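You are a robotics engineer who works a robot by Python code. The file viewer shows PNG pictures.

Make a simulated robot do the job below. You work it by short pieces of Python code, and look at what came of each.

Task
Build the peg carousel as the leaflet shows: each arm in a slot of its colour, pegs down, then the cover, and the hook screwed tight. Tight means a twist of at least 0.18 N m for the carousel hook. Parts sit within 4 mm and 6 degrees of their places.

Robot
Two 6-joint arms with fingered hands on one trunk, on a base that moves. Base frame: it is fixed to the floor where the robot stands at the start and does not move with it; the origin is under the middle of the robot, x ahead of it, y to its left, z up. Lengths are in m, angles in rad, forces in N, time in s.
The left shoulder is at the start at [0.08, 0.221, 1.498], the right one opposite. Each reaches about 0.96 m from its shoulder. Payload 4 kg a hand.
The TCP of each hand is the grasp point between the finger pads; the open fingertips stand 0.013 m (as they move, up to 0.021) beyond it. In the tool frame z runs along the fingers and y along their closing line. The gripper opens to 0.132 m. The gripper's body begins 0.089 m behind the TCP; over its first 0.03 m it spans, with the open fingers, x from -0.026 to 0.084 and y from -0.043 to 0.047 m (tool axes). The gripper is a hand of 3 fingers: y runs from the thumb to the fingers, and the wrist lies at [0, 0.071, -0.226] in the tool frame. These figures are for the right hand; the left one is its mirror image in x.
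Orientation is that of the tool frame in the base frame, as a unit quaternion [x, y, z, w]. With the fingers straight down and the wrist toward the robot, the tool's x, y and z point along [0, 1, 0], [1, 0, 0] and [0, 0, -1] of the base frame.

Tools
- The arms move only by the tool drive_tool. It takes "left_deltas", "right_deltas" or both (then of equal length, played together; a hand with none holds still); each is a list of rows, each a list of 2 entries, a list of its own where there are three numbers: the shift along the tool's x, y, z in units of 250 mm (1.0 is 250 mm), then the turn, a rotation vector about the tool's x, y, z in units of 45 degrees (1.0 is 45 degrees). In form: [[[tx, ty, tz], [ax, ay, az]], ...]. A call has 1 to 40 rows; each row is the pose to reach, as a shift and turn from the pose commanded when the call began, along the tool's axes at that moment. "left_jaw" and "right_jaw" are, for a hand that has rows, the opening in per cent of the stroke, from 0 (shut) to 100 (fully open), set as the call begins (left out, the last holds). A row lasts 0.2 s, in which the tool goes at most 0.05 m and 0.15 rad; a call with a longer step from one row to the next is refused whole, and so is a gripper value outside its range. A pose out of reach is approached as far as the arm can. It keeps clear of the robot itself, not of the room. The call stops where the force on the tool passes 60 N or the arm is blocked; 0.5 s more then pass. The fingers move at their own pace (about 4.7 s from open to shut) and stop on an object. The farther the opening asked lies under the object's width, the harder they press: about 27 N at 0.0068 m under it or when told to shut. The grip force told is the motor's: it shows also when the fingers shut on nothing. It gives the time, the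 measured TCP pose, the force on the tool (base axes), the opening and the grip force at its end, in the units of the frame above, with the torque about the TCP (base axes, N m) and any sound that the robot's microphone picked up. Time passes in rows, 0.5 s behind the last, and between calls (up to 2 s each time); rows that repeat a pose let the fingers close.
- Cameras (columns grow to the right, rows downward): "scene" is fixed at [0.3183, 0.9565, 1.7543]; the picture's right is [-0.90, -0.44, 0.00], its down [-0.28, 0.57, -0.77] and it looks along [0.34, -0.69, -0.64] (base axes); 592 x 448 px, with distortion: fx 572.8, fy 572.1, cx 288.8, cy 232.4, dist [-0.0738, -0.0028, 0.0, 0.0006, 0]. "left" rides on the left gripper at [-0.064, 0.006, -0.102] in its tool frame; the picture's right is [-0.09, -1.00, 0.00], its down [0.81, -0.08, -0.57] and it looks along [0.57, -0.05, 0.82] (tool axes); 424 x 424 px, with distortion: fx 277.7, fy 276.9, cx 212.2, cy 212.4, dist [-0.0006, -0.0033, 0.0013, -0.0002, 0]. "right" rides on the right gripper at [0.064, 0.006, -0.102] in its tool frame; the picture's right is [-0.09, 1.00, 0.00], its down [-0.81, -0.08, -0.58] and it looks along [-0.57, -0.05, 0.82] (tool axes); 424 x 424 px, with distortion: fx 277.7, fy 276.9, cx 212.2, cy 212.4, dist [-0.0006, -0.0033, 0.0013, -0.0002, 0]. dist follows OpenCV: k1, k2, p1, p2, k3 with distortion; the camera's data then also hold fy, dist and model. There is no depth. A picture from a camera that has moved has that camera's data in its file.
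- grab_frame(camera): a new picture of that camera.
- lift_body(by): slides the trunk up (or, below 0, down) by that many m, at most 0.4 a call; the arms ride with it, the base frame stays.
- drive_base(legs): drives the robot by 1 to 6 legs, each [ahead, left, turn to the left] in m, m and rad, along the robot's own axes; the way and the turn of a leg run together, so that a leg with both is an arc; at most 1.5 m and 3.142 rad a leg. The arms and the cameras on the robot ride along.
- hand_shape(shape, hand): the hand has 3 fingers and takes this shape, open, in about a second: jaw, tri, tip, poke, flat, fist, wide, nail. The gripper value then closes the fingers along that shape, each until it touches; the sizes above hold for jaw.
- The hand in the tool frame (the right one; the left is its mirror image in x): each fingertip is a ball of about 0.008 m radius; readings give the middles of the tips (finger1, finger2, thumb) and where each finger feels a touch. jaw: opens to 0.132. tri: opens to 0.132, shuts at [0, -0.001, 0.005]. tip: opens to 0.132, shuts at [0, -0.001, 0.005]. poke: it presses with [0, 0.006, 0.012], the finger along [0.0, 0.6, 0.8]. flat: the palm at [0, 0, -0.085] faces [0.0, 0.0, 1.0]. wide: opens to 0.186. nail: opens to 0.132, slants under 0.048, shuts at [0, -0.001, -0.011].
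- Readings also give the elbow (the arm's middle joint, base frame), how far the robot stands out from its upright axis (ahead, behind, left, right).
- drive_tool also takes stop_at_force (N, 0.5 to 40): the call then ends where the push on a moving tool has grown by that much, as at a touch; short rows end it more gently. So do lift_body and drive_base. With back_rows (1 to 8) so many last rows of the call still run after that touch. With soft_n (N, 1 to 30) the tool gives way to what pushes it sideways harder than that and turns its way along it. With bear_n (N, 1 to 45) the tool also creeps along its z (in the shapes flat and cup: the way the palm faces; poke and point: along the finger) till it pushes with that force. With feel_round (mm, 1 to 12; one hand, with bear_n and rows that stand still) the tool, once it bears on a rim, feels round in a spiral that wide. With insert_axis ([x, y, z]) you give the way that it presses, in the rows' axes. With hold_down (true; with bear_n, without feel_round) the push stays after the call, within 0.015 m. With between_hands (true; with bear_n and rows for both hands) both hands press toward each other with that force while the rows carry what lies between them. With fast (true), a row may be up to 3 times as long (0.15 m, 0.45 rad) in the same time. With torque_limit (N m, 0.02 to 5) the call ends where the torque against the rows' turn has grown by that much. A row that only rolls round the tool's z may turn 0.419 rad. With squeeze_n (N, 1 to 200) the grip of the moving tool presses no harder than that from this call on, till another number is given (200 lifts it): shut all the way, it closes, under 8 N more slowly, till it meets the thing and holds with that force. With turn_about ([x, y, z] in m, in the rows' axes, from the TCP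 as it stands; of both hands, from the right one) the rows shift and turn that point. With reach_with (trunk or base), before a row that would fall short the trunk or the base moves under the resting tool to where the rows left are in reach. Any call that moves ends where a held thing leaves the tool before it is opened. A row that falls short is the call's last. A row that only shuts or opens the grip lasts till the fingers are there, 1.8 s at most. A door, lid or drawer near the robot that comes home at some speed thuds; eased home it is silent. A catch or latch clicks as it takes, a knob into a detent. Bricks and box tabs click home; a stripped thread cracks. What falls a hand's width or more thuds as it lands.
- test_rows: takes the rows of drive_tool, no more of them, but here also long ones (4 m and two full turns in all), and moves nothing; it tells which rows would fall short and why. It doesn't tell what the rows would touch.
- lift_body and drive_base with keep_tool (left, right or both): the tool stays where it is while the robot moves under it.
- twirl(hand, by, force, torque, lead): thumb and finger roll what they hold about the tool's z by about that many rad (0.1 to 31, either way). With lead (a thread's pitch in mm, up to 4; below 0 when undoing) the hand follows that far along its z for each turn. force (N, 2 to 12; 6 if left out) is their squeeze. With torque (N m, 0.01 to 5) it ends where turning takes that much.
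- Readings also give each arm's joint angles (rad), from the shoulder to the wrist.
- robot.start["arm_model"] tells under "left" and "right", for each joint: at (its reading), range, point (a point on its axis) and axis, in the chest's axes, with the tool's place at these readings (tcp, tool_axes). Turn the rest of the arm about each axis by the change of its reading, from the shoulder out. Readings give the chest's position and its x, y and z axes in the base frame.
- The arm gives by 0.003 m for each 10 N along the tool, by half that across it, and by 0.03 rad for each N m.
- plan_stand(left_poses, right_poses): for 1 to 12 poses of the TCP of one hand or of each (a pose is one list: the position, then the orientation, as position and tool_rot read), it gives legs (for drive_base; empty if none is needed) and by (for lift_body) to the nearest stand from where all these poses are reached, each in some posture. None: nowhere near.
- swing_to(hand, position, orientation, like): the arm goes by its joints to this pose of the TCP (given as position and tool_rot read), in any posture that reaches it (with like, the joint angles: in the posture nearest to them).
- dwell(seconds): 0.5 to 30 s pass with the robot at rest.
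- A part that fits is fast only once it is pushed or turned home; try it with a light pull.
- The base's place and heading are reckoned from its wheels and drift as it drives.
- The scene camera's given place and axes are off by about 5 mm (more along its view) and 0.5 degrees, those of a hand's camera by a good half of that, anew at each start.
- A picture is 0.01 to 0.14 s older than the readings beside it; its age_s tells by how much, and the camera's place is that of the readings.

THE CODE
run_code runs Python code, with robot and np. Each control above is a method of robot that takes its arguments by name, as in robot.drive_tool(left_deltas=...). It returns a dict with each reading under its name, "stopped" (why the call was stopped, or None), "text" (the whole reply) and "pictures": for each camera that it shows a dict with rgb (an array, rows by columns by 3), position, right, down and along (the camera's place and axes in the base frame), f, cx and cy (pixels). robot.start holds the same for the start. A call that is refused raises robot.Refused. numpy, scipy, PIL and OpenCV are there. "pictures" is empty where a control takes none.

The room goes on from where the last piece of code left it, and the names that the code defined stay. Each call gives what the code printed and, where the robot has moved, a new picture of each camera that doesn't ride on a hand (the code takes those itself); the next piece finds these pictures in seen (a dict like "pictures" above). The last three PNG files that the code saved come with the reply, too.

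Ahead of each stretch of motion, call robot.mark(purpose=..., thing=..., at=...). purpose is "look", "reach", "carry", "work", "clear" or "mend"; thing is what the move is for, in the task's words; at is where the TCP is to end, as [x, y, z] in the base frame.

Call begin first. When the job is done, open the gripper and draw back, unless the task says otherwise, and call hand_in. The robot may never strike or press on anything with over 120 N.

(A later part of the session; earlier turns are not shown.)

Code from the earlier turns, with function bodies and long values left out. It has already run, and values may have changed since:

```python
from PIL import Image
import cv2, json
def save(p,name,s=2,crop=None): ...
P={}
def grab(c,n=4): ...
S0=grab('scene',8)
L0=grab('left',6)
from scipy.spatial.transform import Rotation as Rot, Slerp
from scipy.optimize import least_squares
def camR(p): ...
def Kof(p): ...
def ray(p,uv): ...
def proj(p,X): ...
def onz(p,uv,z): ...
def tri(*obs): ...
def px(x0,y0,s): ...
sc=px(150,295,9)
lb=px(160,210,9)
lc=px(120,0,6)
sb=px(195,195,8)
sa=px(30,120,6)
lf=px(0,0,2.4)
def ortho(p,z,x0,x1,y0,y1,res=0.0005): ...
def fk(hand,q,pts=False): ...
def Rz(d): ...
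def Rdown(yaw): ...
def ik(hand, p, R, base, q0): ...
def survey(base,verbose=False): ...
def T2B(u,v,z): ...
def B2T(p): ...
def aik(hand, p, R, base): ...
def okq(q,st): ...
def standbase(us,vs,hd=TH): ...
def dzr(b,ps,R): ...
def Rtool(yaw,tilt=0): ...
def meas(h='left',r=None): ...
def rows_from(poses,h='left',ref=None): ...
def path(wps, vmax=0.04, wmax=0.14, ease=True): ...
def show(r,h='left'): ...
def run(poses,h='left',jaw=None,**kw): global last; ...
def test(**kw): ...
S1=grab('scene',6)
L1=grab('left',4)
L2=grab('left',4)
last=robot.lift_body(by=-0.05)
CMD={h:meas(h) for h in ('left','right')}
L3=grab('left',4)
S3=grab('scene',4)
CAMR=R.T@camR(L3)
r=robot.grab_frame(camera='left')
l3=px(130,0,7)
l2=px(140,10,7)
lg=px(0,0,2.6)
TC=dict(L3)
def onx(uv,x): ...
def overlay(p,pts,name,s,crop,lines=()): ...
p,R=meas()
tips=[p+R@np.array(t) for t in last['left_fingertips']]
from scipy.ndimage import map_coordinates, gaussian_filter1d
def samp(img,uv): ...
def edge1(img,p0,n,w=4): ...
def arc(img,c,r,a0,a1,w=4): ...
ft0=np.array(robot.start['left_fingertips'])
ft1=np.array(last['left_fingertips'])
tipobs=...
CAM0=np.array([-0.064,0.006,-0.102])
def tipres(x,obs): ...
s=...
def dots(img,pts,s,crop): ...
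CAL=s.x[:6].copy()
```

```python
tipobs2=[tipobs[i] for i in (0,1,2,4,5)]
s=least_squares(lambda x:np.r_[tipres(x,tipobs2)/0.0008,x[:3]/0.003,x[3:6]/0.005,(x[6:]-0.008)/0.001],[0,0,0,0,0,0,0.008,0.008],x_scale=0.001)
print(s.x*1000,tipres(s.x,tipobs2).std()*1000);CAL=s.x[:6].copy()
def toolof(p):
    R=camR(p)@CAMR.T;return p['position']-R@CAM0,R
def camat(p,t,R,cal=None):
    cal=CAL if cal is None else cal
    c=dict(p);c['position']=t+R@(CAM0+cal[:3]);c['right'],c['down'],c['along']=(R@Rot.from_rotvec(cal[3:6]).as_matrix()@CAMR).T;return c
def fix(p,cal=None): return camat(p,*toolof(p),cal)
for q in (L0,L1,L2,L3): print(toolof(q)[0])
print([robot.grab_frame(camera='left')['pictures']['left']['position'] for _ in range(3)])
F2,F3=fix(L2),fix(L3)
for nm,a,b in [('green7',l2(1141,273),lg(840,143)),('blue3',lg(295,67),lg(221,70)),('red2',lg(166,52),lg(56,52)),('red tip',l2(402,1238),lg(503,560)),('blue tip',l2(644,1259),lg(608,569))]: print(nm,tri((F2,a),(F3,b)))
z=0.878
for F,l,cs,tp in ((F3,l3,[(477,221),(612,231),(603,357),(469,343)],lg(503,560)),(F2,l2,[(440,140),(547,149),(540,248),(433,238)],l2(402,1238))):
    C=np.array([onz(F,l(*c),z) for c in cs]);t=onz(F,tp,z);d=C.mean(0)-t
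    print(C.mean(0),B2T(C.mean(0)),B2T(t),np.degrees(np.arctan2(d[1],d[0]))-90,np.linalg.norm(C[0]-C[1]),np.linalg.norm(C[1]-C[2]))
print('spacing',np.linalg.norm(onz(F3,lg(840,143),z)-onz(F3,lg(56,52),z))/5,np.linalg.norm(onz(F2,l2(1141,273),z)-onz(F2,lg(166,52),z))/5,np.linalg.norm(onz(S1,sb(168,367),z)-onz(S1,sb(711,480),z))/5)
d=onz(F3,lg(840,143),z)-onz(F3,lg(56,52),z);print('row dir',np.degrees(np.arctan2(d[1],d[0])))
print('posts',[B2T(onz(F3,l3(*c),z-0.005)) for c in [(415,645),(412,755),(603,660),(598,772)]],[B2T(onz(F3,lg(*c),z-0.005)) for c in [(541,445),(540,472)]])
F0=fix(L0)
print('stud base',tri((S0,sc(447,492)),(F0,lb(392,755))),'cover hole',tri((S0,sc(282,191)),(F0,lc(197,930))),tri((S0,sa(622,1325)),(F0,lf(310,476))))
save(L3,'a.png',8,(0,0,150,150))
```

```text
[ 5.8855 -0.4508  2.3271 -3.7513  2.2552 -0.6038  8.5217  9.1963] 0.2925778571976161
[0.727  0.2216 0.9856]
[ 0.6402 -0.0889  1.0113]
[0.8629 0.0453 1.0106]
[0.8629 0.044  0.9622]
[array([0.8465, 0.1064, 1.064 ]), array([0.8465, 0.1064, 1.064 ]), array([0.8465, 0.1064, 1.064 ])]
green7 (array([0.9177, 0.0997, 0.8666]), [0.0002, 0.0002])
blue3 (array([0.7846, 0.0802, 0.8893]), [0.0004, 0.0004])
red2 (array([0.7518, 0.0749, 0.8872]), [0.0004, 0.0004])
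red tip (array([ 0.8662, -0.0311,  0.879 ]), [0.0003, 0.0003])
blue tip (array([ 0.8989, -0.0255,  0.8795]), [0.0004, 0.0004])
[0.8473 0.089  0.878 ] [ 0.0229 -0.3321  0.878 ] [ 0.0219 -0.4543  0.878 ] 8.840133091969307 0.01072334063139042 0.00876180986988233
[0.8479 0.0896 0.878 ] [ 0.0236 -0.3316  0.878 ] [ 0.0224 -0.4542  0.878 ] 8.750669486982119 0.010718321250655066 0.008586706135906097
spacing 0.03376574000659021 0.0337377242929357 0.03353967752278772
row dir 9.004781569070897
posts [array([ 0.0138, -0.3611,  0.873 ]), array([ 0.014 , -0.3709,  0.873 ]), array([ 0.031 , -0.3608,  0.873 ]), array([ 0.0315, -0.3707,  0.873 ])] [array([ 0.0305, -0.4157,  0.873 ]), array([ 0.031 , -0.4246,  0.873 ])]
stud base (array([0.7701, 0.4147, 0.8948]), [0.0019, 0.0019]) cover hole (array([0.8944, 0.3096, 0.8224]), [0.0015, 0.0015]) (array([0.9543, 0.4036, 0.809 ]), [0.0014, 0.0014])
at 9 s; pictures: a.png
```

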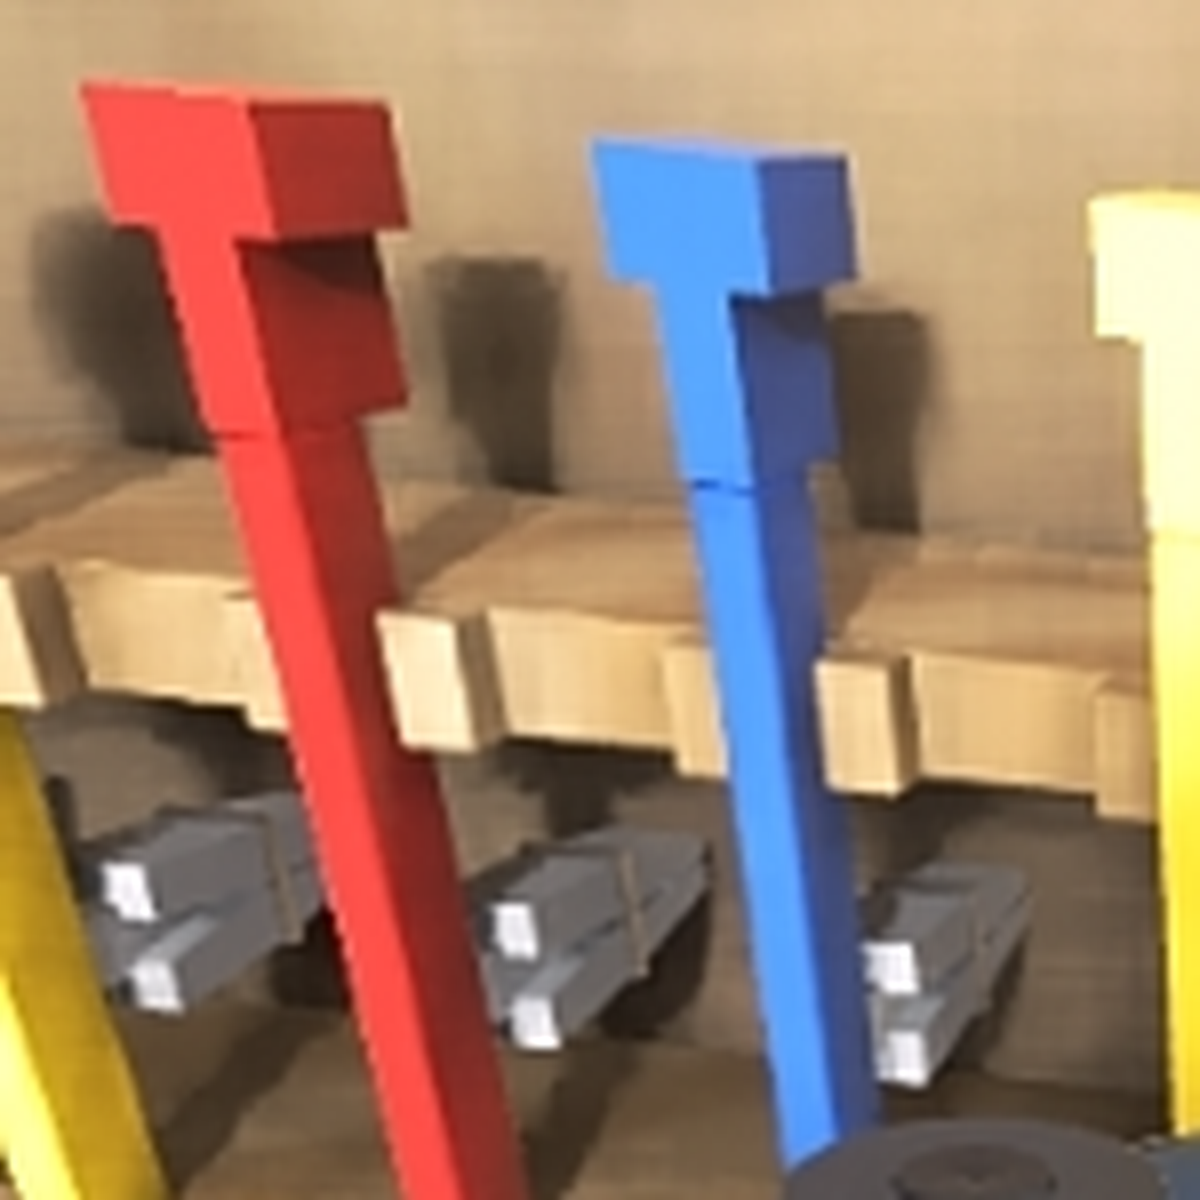

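```python
LOG=[]
def snap(tag,n=3):
    L=grab('left',n);L['r']={k:v for k,v in last.items() if k!='pictures'};L['tag']=tag;L['S']=grab('scene',n);L['cmd']=CMD['left'];LOG.append(L)
    print(tag,len(LOG)-1,'cam-tcp minus reading mm',(toolof(L)[0]-meas()[0])*1000)
    return L
def yt(R,near):
    x=R[:,0];y=np.degrees(np.arctan2(x[1],x[0]))-90;y+=360*round((near-y)/360)
    return [y,np.degrees(np.arcsin(R[2,1]))]
def here(near): return [*CMD['left'][0],*yt(CMD['left'][1],near)]
YR=8.9-180
g=T2B(0.0226,-0.3915,0.899)
robot.mark(purpose='reach',thing='red arm',at=g.tolist())
run(path([here(YR),[*g,YR,0]],vmax=0.025),jaw=10)
L4=snap('hover red5');print(last['left_fingertips'])
save(L4,'a.png',2.6);save(L4,'b.png',6,(110,0,320,230))
```

```text
stopped: None | t 10.8 pos [0.8559, 0.0299, 0.8978] F [-0.4, 0.0, 1.1] T [0.04, 0.01, -0.02] open 0.0136 grip 0.0
   q [-0.607, 0.597, 0.0, 0.988, -0.522, -1.098, -2.257] trunk [-0.7, 0.14] err mm [-0.6708 -0.3982 -1.2   ] deg [0.24 0.1  0.02]
    left joints allow a turn about the tool's z of : [0.524, -0.873]
hover red5 0 cam-tcp minus reading mm [-0.2414 -0.4396  0.4818]
[[-0.0122, 0.0137, 0.0051], [0.012, 0.014, 0.0047], [0.0002, -0.0168, 0.0038]]
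at 11 s; pictures: scene, a.png, b.png
```

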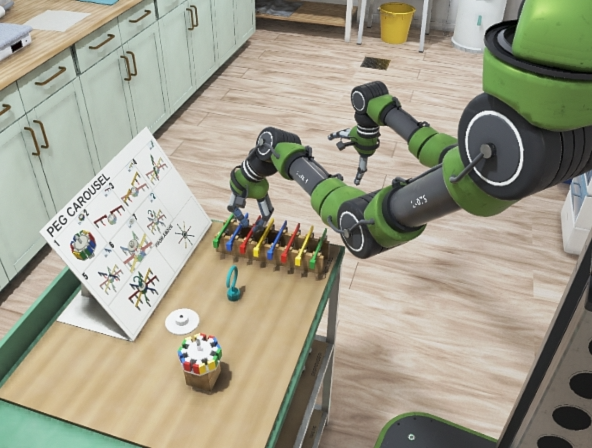

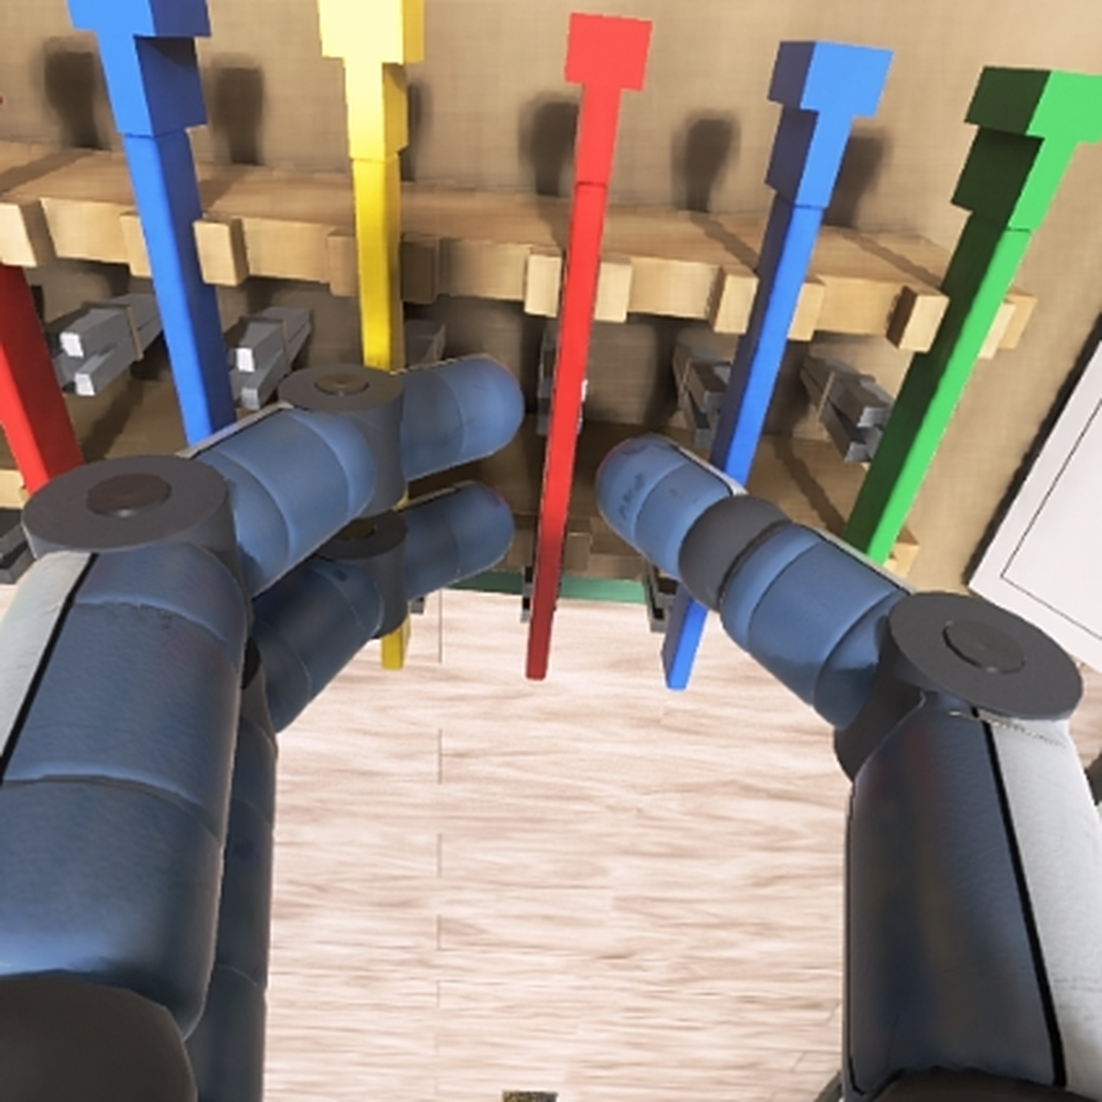

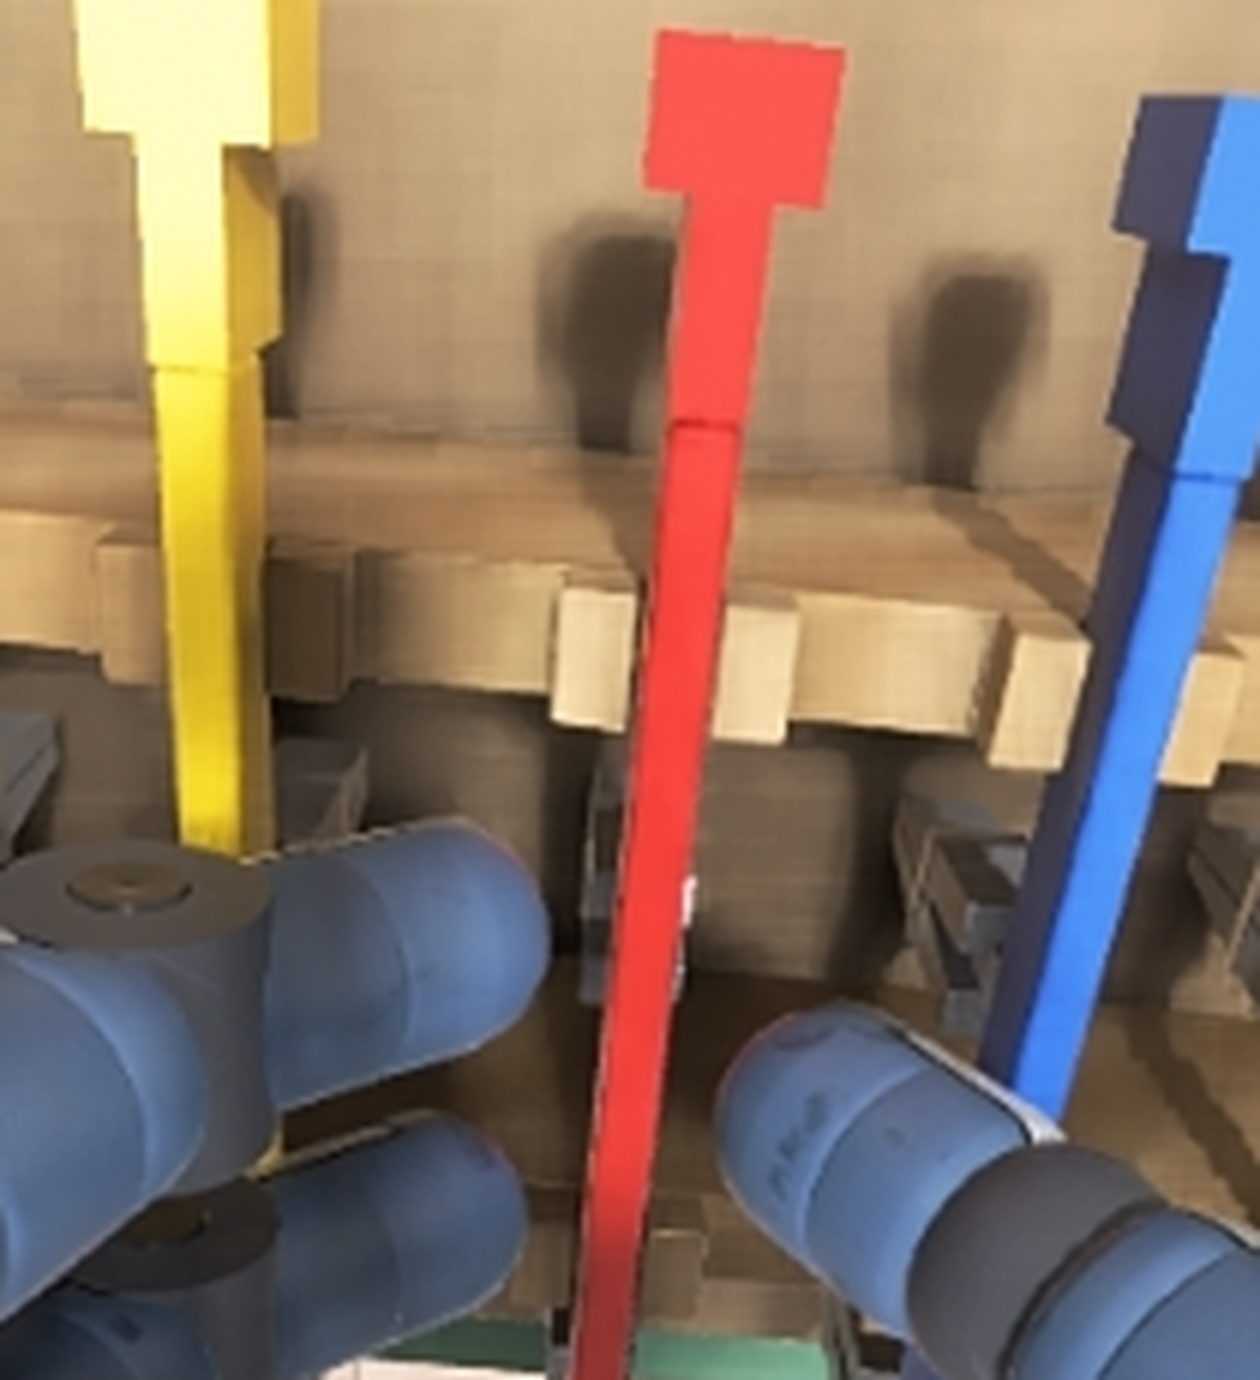

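```python
def seg_samples(cam,segs,step=2.5,trim=1.5):
    # returns list of (segment index, t)
    o=[]
    for i,(a,b) in enumerate(segs):
        q=proj(cam,np.array([a,b]));n=np.linalg.norm(q[1]-q[0])
        if n<2*trim+0.5 or n>2000: continue
        k=min(max(int((n-2*trim)/step)+1,1),30)
        for t in (np.linspace(trim/n,1-trim/n,k) if k>1 else [0.5]): o.append((i,t))
    return o
def seg_pts(segs,ss):
    S=np.array(segs);i=np.array([s[0] for s in ss]);t=np.array([s[1] for s in ss])[:,None]
    return S[i,0]*(1-t)+S[i,1]*t,S[i,1]-S[i,0]
def find_edges(cam,segs,w,gmin=8,vis=None):
    ss=seg_samples(cam,segs);X,D=seg_pts(segs,ss);q=proj(cam,X);d=proj(cam,X+D*0.01)-q;d/=np.linalg.norm(d,axis=1)[:,None];n=np.stack([-d[:,1],d[:,0]],1)
    H,W=cam['rgb'].shape[:2];o=[];v=vis(X) if vis else np.ones(len(X),bool)
    for s,qq,nn,vv in zip(ss,q,n,v):
        if not(vv and 1.5<qq[0]<W-2.5 and 1.5<qq[1]<H-2.5): continue
        t=np.arange(-w-1.5,w+1.5+1e-6,0.1);val=samp(cam['rgb'],qq+t[:,None]*nn)
        g=np.linalg.norm(gaussian_filter1d(val,5,axis=0,order=1),axis=1)*10
        pk=[i for i in range(15,len(t)-15) if g[i]>=g[i-1] and g[i]>g[i+1] and g[i]>gmin]
        if not pk: continue
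        i=max(pk,key=lambda i:g[i]*np.exp(-(t[i]/w)**2/2));o.append((s,qq+t[i]*nn,nn))
    return [a[0] for a in o],np.array([a[1] for a in o]),np.array([a[2] for a in o])
def eres(cam,segs,E): return ((proj(cam,seg_pts(segs,E[0])[0])-E[1])*E[2]).sum(1)
DIM=np.array([0.0087,0.0107,0.0046,0.0165,0.0045,0.1224])
def armsegs(dim=None,gap=None):
    a,b,wn,xn,wb,Lt=DIM if dim is None else dim;zb=-0.001
    S=[([-a/2,-b/2,0],[-a/2,b/2,0]),([Lt,-wb/2,zb],[Lt,wb/2,zb])]
    for s in (1,-1):
        S+=[([-a/2,s*b/2,0],[a/2,s*b/2,0]),([a/2,s*b/2,0],[a/2,s*wn/2,0]),([a/2,s*wn/2,0],[xn,s*wn/2,0]),([xn+0.001,s*wb/2,zb],[0.04,s*wb/2,zb]),([0.082,s*wb/2,zb],[Lt,s*wb/2,zb])]
    return np.array(S)
def place(S,p,R): return S@R.T+p
def shiftcam(c,d): c=dict(c);c['position']=c['position']+d;return c
F4=fix(L4);cams=[F2,F3,F4]
x=np.r_[0.8473,0.089,0.878,np.radians(8.8-90),DIM,np.zeros(9)]
mk=lambda x:place(armsegs(x[4:10]),x[:3],Rz(np.degrees(x[3])))
for w in (3,2,1.5):
    Es=[find_edges(shiftcam(c,x[10+3*i:13+3*i]),mk(x),w) for i,c in enumerate(cams)]
    f=lambda x:np.concatenate([eres(shiftcam(c,x[10+3*i:13+3*i]),mk(x),Es[i])/0.4 for i,c in enumerate(cams)]+[x[10:]/0.0004])
    s=least_squares(f,x,x_scale=0.001,loss='soft_l1');x=s.x;print(x[:3],np.degrees(x[3])+90,x[4:10]*1000,x[10:]*1000,s.fun.std())
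t,R=toolof(L4);print('head in tool',R.T@(x[:3]-t),'tip',R.T@(mk(x)[1].mean(0)-t))
l4=px(110,0,6)
for z in (0.876,0.878,0.88):
    print(z,'spacing',np.linalg.norm(onz(F4,lg(1051,70),z)-onz(F4,lg(133,35),z)),np.linalg.norm(onz(F3,lg(823,119),z)-onz(F3,lg(247,93),z)),np.linalg.norm(onz(F2,l2(1101,221),z)-onz(F2,lg(315,86),z)))
print('posts in tool',[R.T@(onz(F4,l4(*c),0.871)-t) for c in [(552,722),(784,744),(703,1232),(694,1320)]])
overlay(shiftcam(F4,x[16:19]),[],'a.png',4,(130,0,320,280),mk(x))
```

```text
[0.8477 0.0888 0.8774] 8.817332731002864 [  8.1998  10.9333   5.355   33.8656   5.2317 123.3626] [-0.0705 -0.6158 -0.0387  0.366   0.1114  0.1007 -0.2318  0.2777 -0.0598] 1.5119759358453708
[0.8476 0.0893 0.8795] 8.804535379257075 [   8.102    10.7946    4.7989 5440.5575    4.9701  122.1348] [-0.1351 -0.2983 -0.1033  0.2834  0.4583  0.1562 -0.1068 -0.063  -0.0457] 1.3954249241199037
[0.8477 0.0893 0.8793] 8.790309601542361 [    8.101     10.7979     4.9176 -1854.0473     4.9007   122.2422] [-0.1375 -0.2968 -0.1127  0.2992  0.4646  0.1781 -0.1139 -0.0657 -0.0547] 0.9858525718598072
head in tool [-0.0604 -0.0014  0.0189] tip [ 0.0619 -0.0011  0.0199]
0.876 spacing 0.12779869443341013 0.12629732449594844 0.12585953869527508
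0.878 spacing 0.12570314359067547 0.12493701676731045 0.1247842421407845
0.88 spacing 0.12360759274794089 0.12357670903867259 0.12370894558629379
posts in tool [array([-0.0198,  0.0071,  0.0273]), array([-0.0198, -0.0106,  0.0272]), array([ 0.0251, -0.0099,  0.0273]), array([ 0.0352, -0.0103,  0.0273])]
at 11 s; pictures: a.png
```

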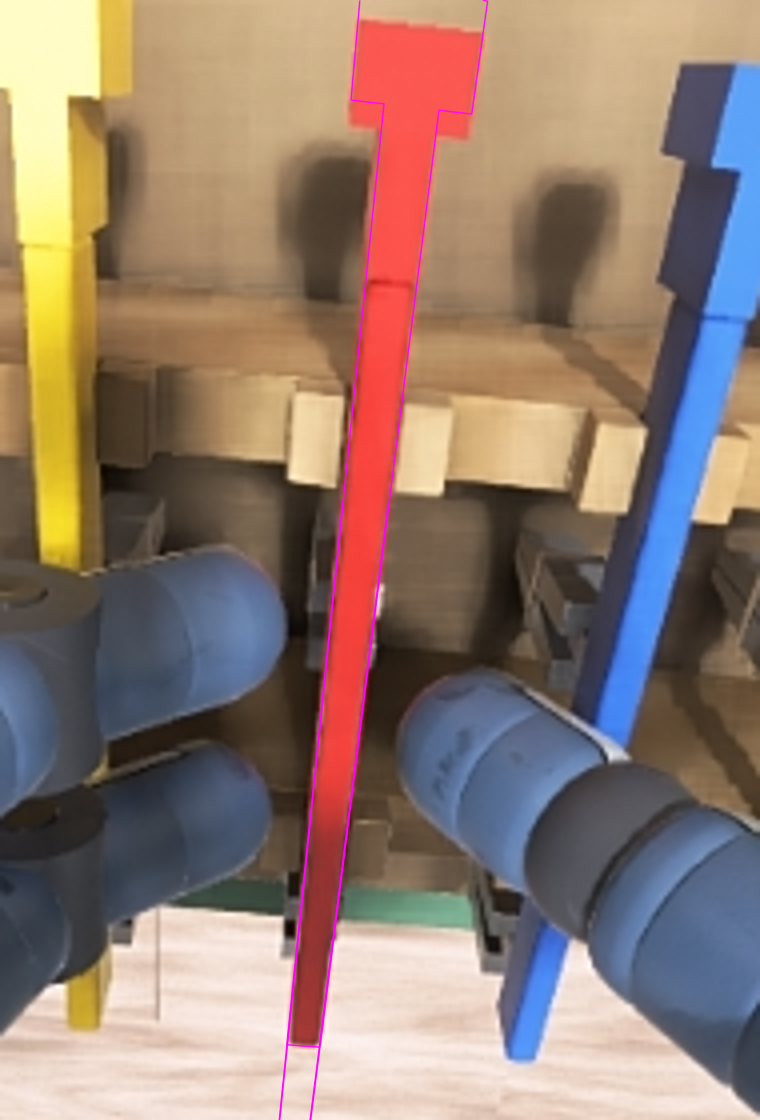

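```python
def ncam(L,cal,d):
    t,R=toolof(L);return camat(L,t+d[:3],Rot.from_rotvec(d[3:6]).as_matrix()@R,cal)
Ls=[L2,L3,L4]
pts=[[l2(440,140),l3(477,221),l4(659,29)],[l2(547,149),l3(612,231),l4(847,49)],[l2(540,248),l3(603,357),l4(822,211)],[l2(433,238),l3(469,343),l4(644,188)],
 [l2(402,1238),lg(503,560),lg(535,680)],[l2(644,1259),lg(608,569),lg(676,690)],[l2(1101,221),lg(823,119),lg(1051,70)],[l2(768,181),l3(892,273),l4(1224,96)],[lg(315,86),lg(247,93),lg(157,36)],
 [l2(474,377),l3(524,515),l4(705,426)],[l2(785,416),l3(910,559),l4(1212,478)],[l2(160,339),l3(130,468),l4(192,370)],[l2(381,578),l3(412,755),l4(552,722)],[l2(534,596),l3(598,772),l4(784,744)]]
X0=np.array([onz(F3,p_[1],0.879) for p_ in pts])
def f(x):
    cal=x[:6];X=x[26:].reshape(-1,3);o=[tipres(np.r_[cal,x[6:8]],tipobs2)/0.0008,cal[:3]/0.003,cal[3:]/0.005,(x[6:8]-0.008)/0.001]
    for i,L in enumerate(Ls):
        d=x[8+6*i:14+6*i];o+=[d[:3]/0.0005,d[3:]/0.002,(proj(ncam(L,cal,d),X)-np.array([p_[i] for p_ in pts])).ravel()/0.4]
    o.append((X[:12,2]+np.array([0,0,0,0,1,1,0,0,0,0,0,0])*0.001-X[0,2])/0.0003)
    return np.concatenate(o)
s=least_squares(f,np.r_[CAL,0.0085,0.009,np.zeros(18),X0.ravel()],x_scale=0.001,loss='soft_l1');x=s.x
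print(x[:8]*1000,'\n',x[8:26].reshape(3,6)*1000,s.fun.std());X=x[26:].reshape(-1,3);print(X)
t,R=toolof(L4);t=t+x[20:23];R=Rot.from_rotvec(x[23:26]).as_matrix()@R
print((X-t)@R*1000)
```

```text
[ 5.6197 -0.392   2.6749 -4.1573  5.6568 -1.2983  8.4871  9.2971] 
 [[ 0.0311 -0.4381  0.2336 -1.0386 -0.1978  0.5393]
 [ 0.506  -0.1262 -0.4086 -0.3144 -0.86   -0.2597]
 [-0.61    1.0563  0.1071  0.9375  1.0054 -0.1226]] 0.5764276225163519
[[ 0.8416  0.0914  0.8738]
 [ 0.8526  0.0934  0.8738]
 [ 0.854   0.085   0.8738]
 [ 0.8429  0.0832  0.8738]
 [ 0.8671 -0.036   0.8728]
 [ 0.901  -0.0306  0.8728]
 [ 0.9095  0.1022  0.8737]
 [ 0.8755  0.0967  0.8739]
 [ 0.7857  0.0746  0.8737]
 [ 0.8503  0.0715  0.8738]
 [ 0.8843  0.0769  0.8739]
 [ 0.8167  0.0664  0.8738]
 [ 0.8451  0.0464  0.8631]
 [ 0.8631  0.0499  0.8654]]
[[-62.2423   3.6945  24.6785]
 [-62.47    -7.4563  24.6474]
 [-53.9468  -7.4814  24.6283]
 [-53.934    3.7397  24.6539]
 [ 67.6288  -1.6327  25.5   ]
 [ 67.5392 -36.026   25.3393]
 [-62.3197 -65.0437  24.4817]
 [-62.2209 -30.526   24.4675]
 [-54.2929  61.5671  24.9932]
 [-41.1797  -1.7612  24.6572]
 [-41.2363 -36.1978  24.4432]
 [-41.3372  32.236   24.7482]
 [-17.2004   7.2703  35.3233]
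 [-17.8859 -11.133   32.9839]]
at 11 s; pictures: none, as the robot has not moved
```

```python
CAL=x[:6].copy()
TILT=2.8
p0,R0=CMD['left']
g=p0+R0@np.array([0.0014,-0.0009,0.0235])
robot.mark(purpose='reach',thing='red arm',at=g.tolist())
run(path([here(YR),[*g,YR,TILT]],vmax=0.008),stop_at_force=4)
L5=snap('around red5');print(last['left_fingertips'])
save(L5,'a.png',2.6);save(L5['S'],'b.png',8,(195,170,350,290))
```

```text
stopped: None | t 12.2 pos [0.8572, 0.0304, 0.8766] F [0.6, 0.5, 1.6] T [-0.03, 0.04, 0.0] open 0.0136 grip 0.0
   q [-0.593, 0.646, 0.0, 0.843, -0.499, -1.035, -2.238] trunk [-0.7, 0.14] err mm [-0.4766  1.3457  1.1   ] deg [ 0.06 -0.03 -0.05]
    left_touch : [[-0.0115, 0.0331, -0.0014], [0.0128, 0.0334, -0.0012], None]
    left joints allow a turn about the tool's z of : [0.524, -0.524]
around red5 1 cam-tcp minus reading mm [ 0.1717 -0.4374 -2.1727]
[[-0.0122, 0.0137, 0.0051], [0.012, 0.014, 0.0047], [0.0002, -0.0168, 0.0038]]
at 12 s; pictures: scene, a.png, b.png
```

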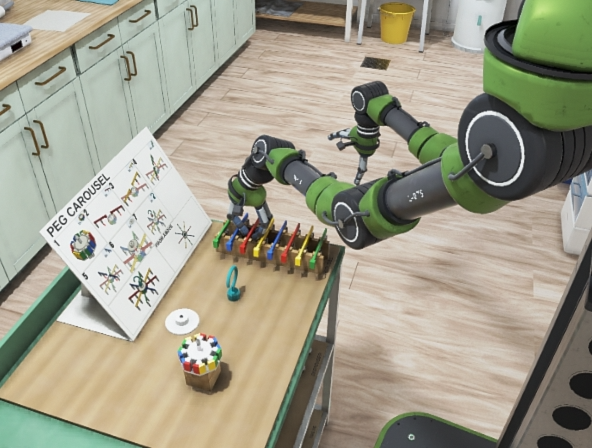

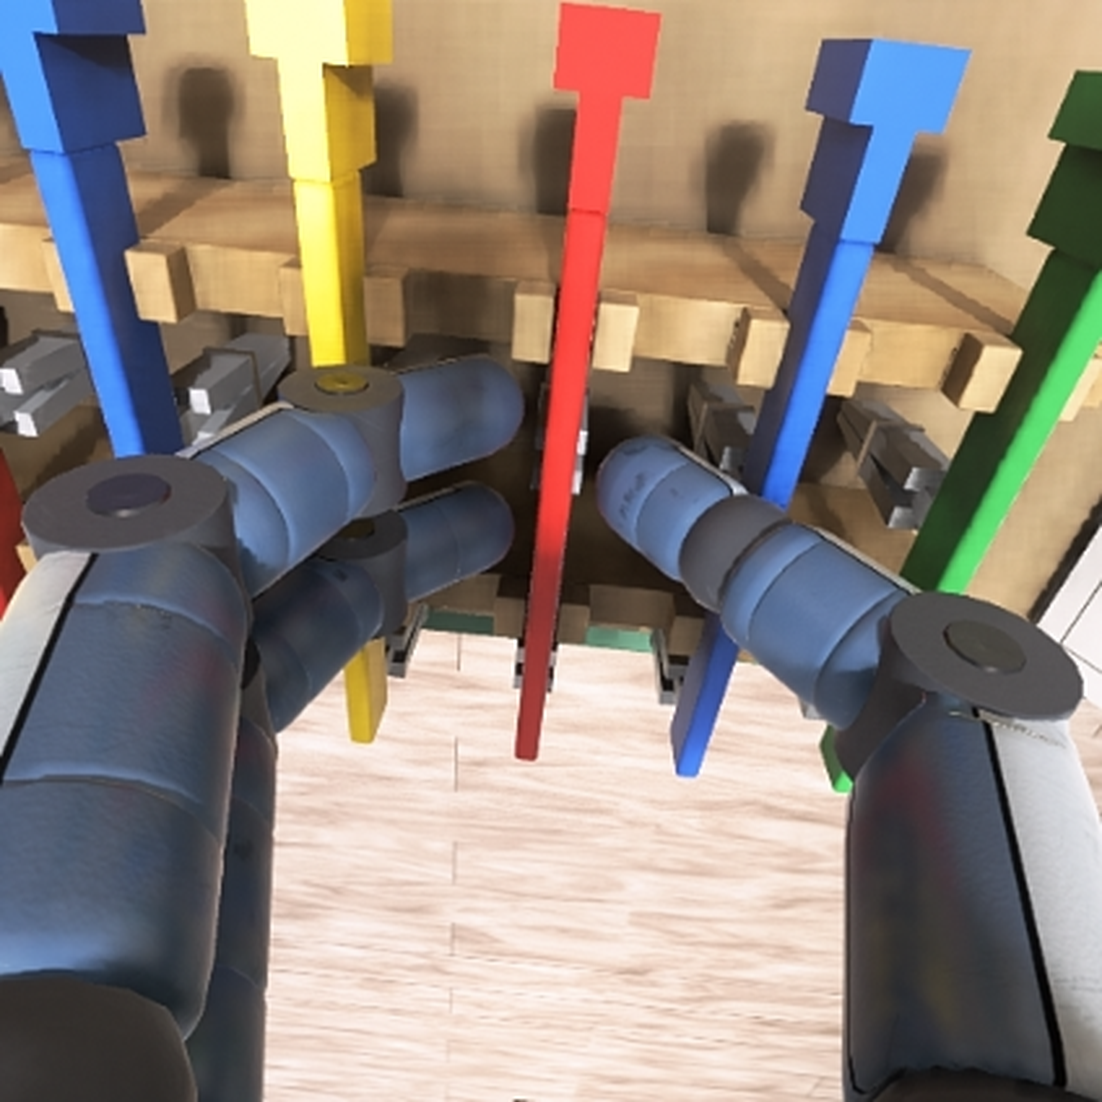

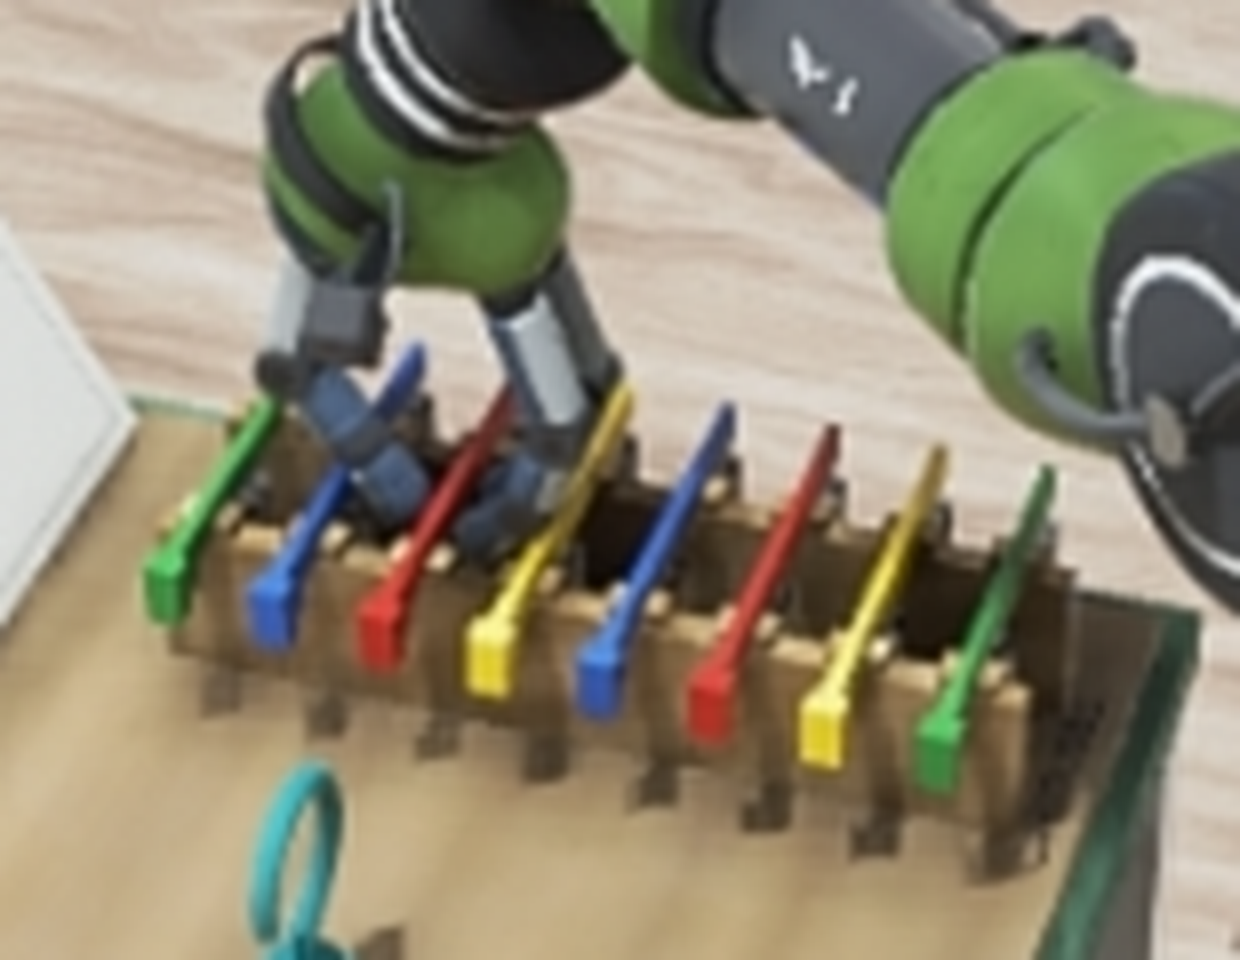

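```python
p0,R0=CMD['left'];g=p0+np.array([0,0,0.0016])
run([(g,R0)]*5,jaw=0)
L6=snap('grip red5');print(last['left_fingertips'])
save(L6,'a.png',2.6);save(L5,'b.png',5,(130,0,400,160));save(L6,'c.png',5,(130,0,400,160))
```

```text
stopped: None | t 13.6 pos [0.8584, 0.0296, 0.8772] F [0.9, 0.1, 0.1] T [-0.02, -0.01, -0.04] open 0.0029 grip 27.2
   q [-0.595, 0.646, 0.0, 0.846, -0.497, -1.038, -2.238] trunk [-0.7, 0.14] err mm [0.7234 0.5457 0.1   ] deg [ 0.06 -0.03 -0.05]
    left_mean force : [-0.23, -0.19, 0.13]
    left_touch : [[-0.0118, 0.0013, 0.0041], [0.0117, 0.0017, 0.0039], [0.0005, -0.0034, 0.0036]]
    right_mean force : [-0.38, 0.26, 0.03]
    left joints allow a turn about the tool's z of : [0.524, -0.524]
grip red5 2 cam-tcp minus reading mm [-1.7391 -0.2114 -2.1899]
[[-0.0118, 0.0072, 0.0054], [0.0123, 0.0069, 0.005], [0.0004, -0.0076, 0.0012]]
at 14 s; pictures: scene, a.png, b.png, c.png
```

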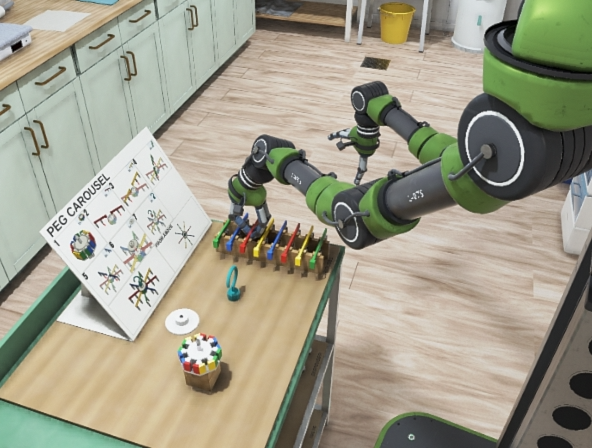

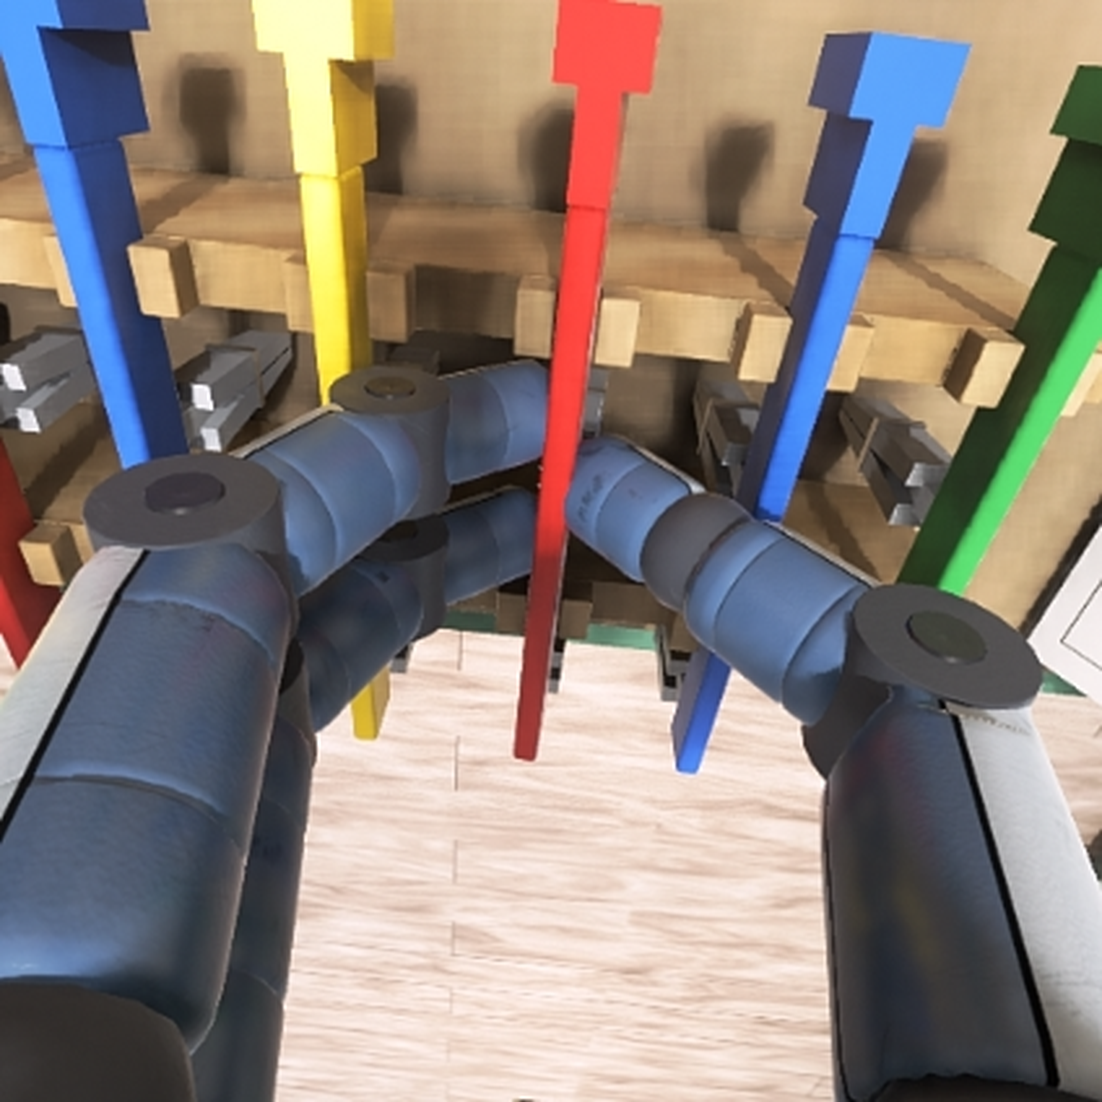

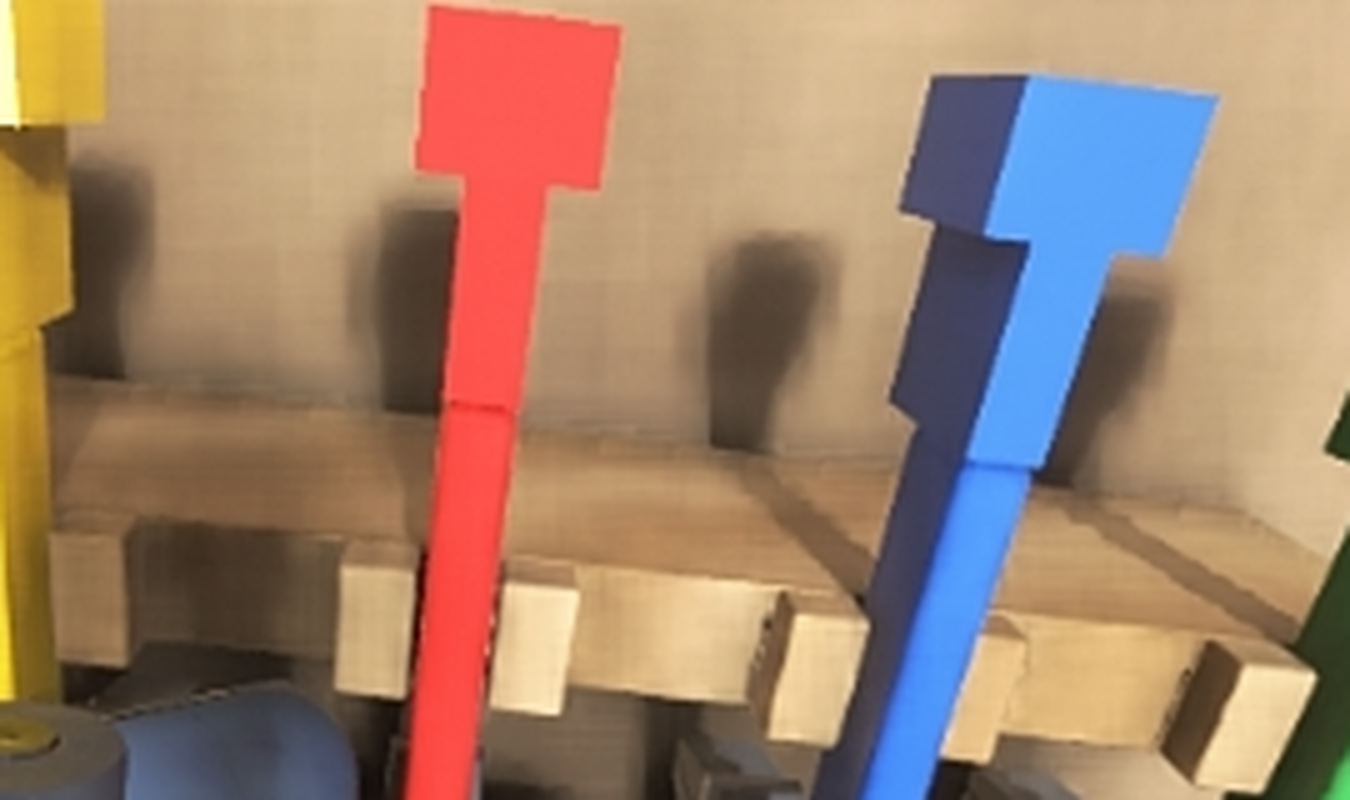

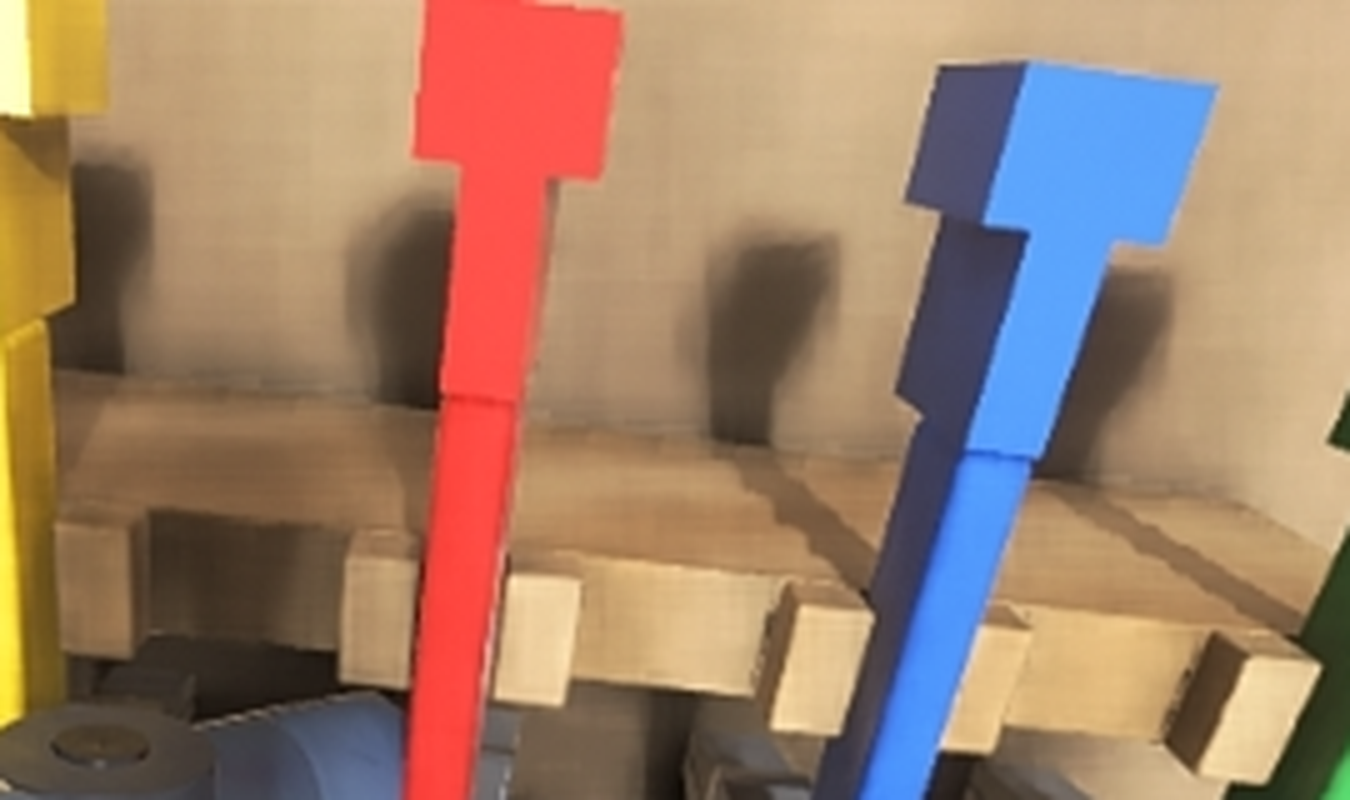

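```python
l5=px(130,0,5)
Ls=[L2,L3,L4,L5]
p5=[l5(430,5),l5(623,27),l5(599,191),l5(415,170),lg(526,760),lg(686,777),None,l5(1028,75),lg(58,30),l5(481,405),l5(1005,465),lg(315,181),l5(335,689),l5(559,716)]
pts5=[a+[b] for a,b in zip(pts,p5)]
def f(x):
    cal=x[:6];X=x[32:].reshape(-1,3);o=[tipres(np.r_[cal,x[6:8]],tipobs2)/0.0008,cal[:3]/0.003,cal[3:]/0.005,(x[6:8]-0.008)/0.001]
    for i,L in enumerate(Ls):
        d=x[8+6*i:14+6*i];k=[j for j in range(len(X)) if pts5[j][i] is not None]
        o+=[d[:3]/0.0005,d[3:]/0.002,(proj(ncam(L,cal,d),X[k])-np.array([pts5[j][i] for j in k])).ravel()/0.4]
    o.append((X[:12,2]+np.array([0,0,0,0,1,1,0,0,0,0,0,0])*0.001-X[0,2])/0.0003)
    return np.concatenate(o)
s=least_squares(f,np.r_[CAL,0.0085,0.009,np.zeros(24),X.ravel()],x_scale=0.001,loss='soft_l1');x=s.x
print(x[:8]*1000,'\n',x[8:32].reshape(4,6)*1000,s.fun.std());X=x[32:].reshape(-1,3);print(X)
CAL=x[:6].copy()
t,R=toolof(L5);t=t+x[26:29];R=Rot.from_rotvec(x[29:32]).as_matrix()@R
print((X-t)@R*1000)
F0,F2,F3,F4,F5=[fix(L) for L in (L0,L2,L3,L4,L5)]
print('peg bottom',tri((F3,px(0,0,8)(707,840)),(F4,lg(310,310)),(F5,lg(289,338))))
print('peg top',tri((F3,px(0,0,8)(514,928)),(F4,lg(243,360)),(F5,lg(198,400))))
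print('hook top',tri((S0,sb(292,592)),(F0,lc(215,290))))
print('scene heads',[B2T(onz(S1,sb(*h),0.876)) for h in [(168,367),(274,390),(383,411),(490,432),(600,456),(711,480),(824,501),(940,524)]])
print('hand red5',B2T(X[:4].mean(0)))
```

```text
[ 5.299  -0.2822  2.8944 -3.1071  8.8871 -1.5515  8.5078  9.2736] 
 [[ 0.1376 -0.4776  0.1706 -1.2236 -0.526   0.4881]
 [ 0.7184 -0.3042 -0.2997 -0.5212 -0.959  -0.3018]
 [-0.2517  0.6842  0.3604  1.1926  0.6046 -0.2709]
 [-0.4126  0.2202 -0.214   0.0857  0.5421  0.2865]] 0.6777099951617879
[[ 0.8421  0.0909  0.8744]
 [ 0.853   0.0927  0.8743]
 [ 0.8543  0.0846  0.8744]
 [ 0.8432  0.0829  0.8744]
 [ 0.8675 -0.0363  0.8734]
 [ 0.9015 -0.0309  0.8734]
 [ 0.9097  0.1017  0.8743]
 [ 0.8759  0.0962  0.8744]
 [ 0.7864  0.0743  0.8742]
 [ 0.8507  0.0712  0.8743]
 [ 0.8847  0.0766  0.8744]
 [ 0.817   0.066   0.8745]
 [ 0.8454  0.0463  0.8645]
 [ 0.8634  0.0496  0.8662]]
[[-62.3129   5.3222   0.0369]
 [-62.4256  -5.7342  -0.4827]
 [-54.1772  -5.7605  -0.5047]
 [-54.1966   5.3932   0.0293]
 [ 67.3042  -0.1293   0.9381]
 [ 67.2474 -34.501   -0.854 ]
 [-62.4999 -63.1012  -3.2988]
 [-62.3306 -28.8822  -1.7534]
 [-54.494   62.7532   3.0965]
 [-41.4979  -0.1257  -0.1633]
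 [-41.5717 -34.5181  -1.997 ]
 [-41.578   33.9048   1.3945]
 [-17.7132   8.415   10.1123]
 [-18.2167  -9.7126   7.4661]]
peg bottom (array([0.8311, 0.0757, 0.967 ]), [0.0169, 0.0024, 0.0151])
peg top (array([0.801 , 0.0413, 0.9036]), [0.0205, 0.0077, 0.0131])
hook top (array([0.8362, 0.1869, 0.8845]), [0.0007, 0.0007])
scene heads [array([ 0.1023, -0.3221,  0.876 ]), array([ 0.0685, -0.3215,  0.876 ]), array([ 0.0347, -0.3219,  0.876 ]), array([ 0.0017, -0.3222,  0.876 ]), array([-0.0321, -0.3215,  0.876 ]), array([-0.0657, -0.3208,  0.876 ]), array([-0.0992, -0.3216,  0.876 ]), array([-0.1333, -0.3217,  0.876 ])]
hand red5 [ 0.0236 -0.3334  0.8744]
at 14 s; pictures: none, as the robot has not moved
```

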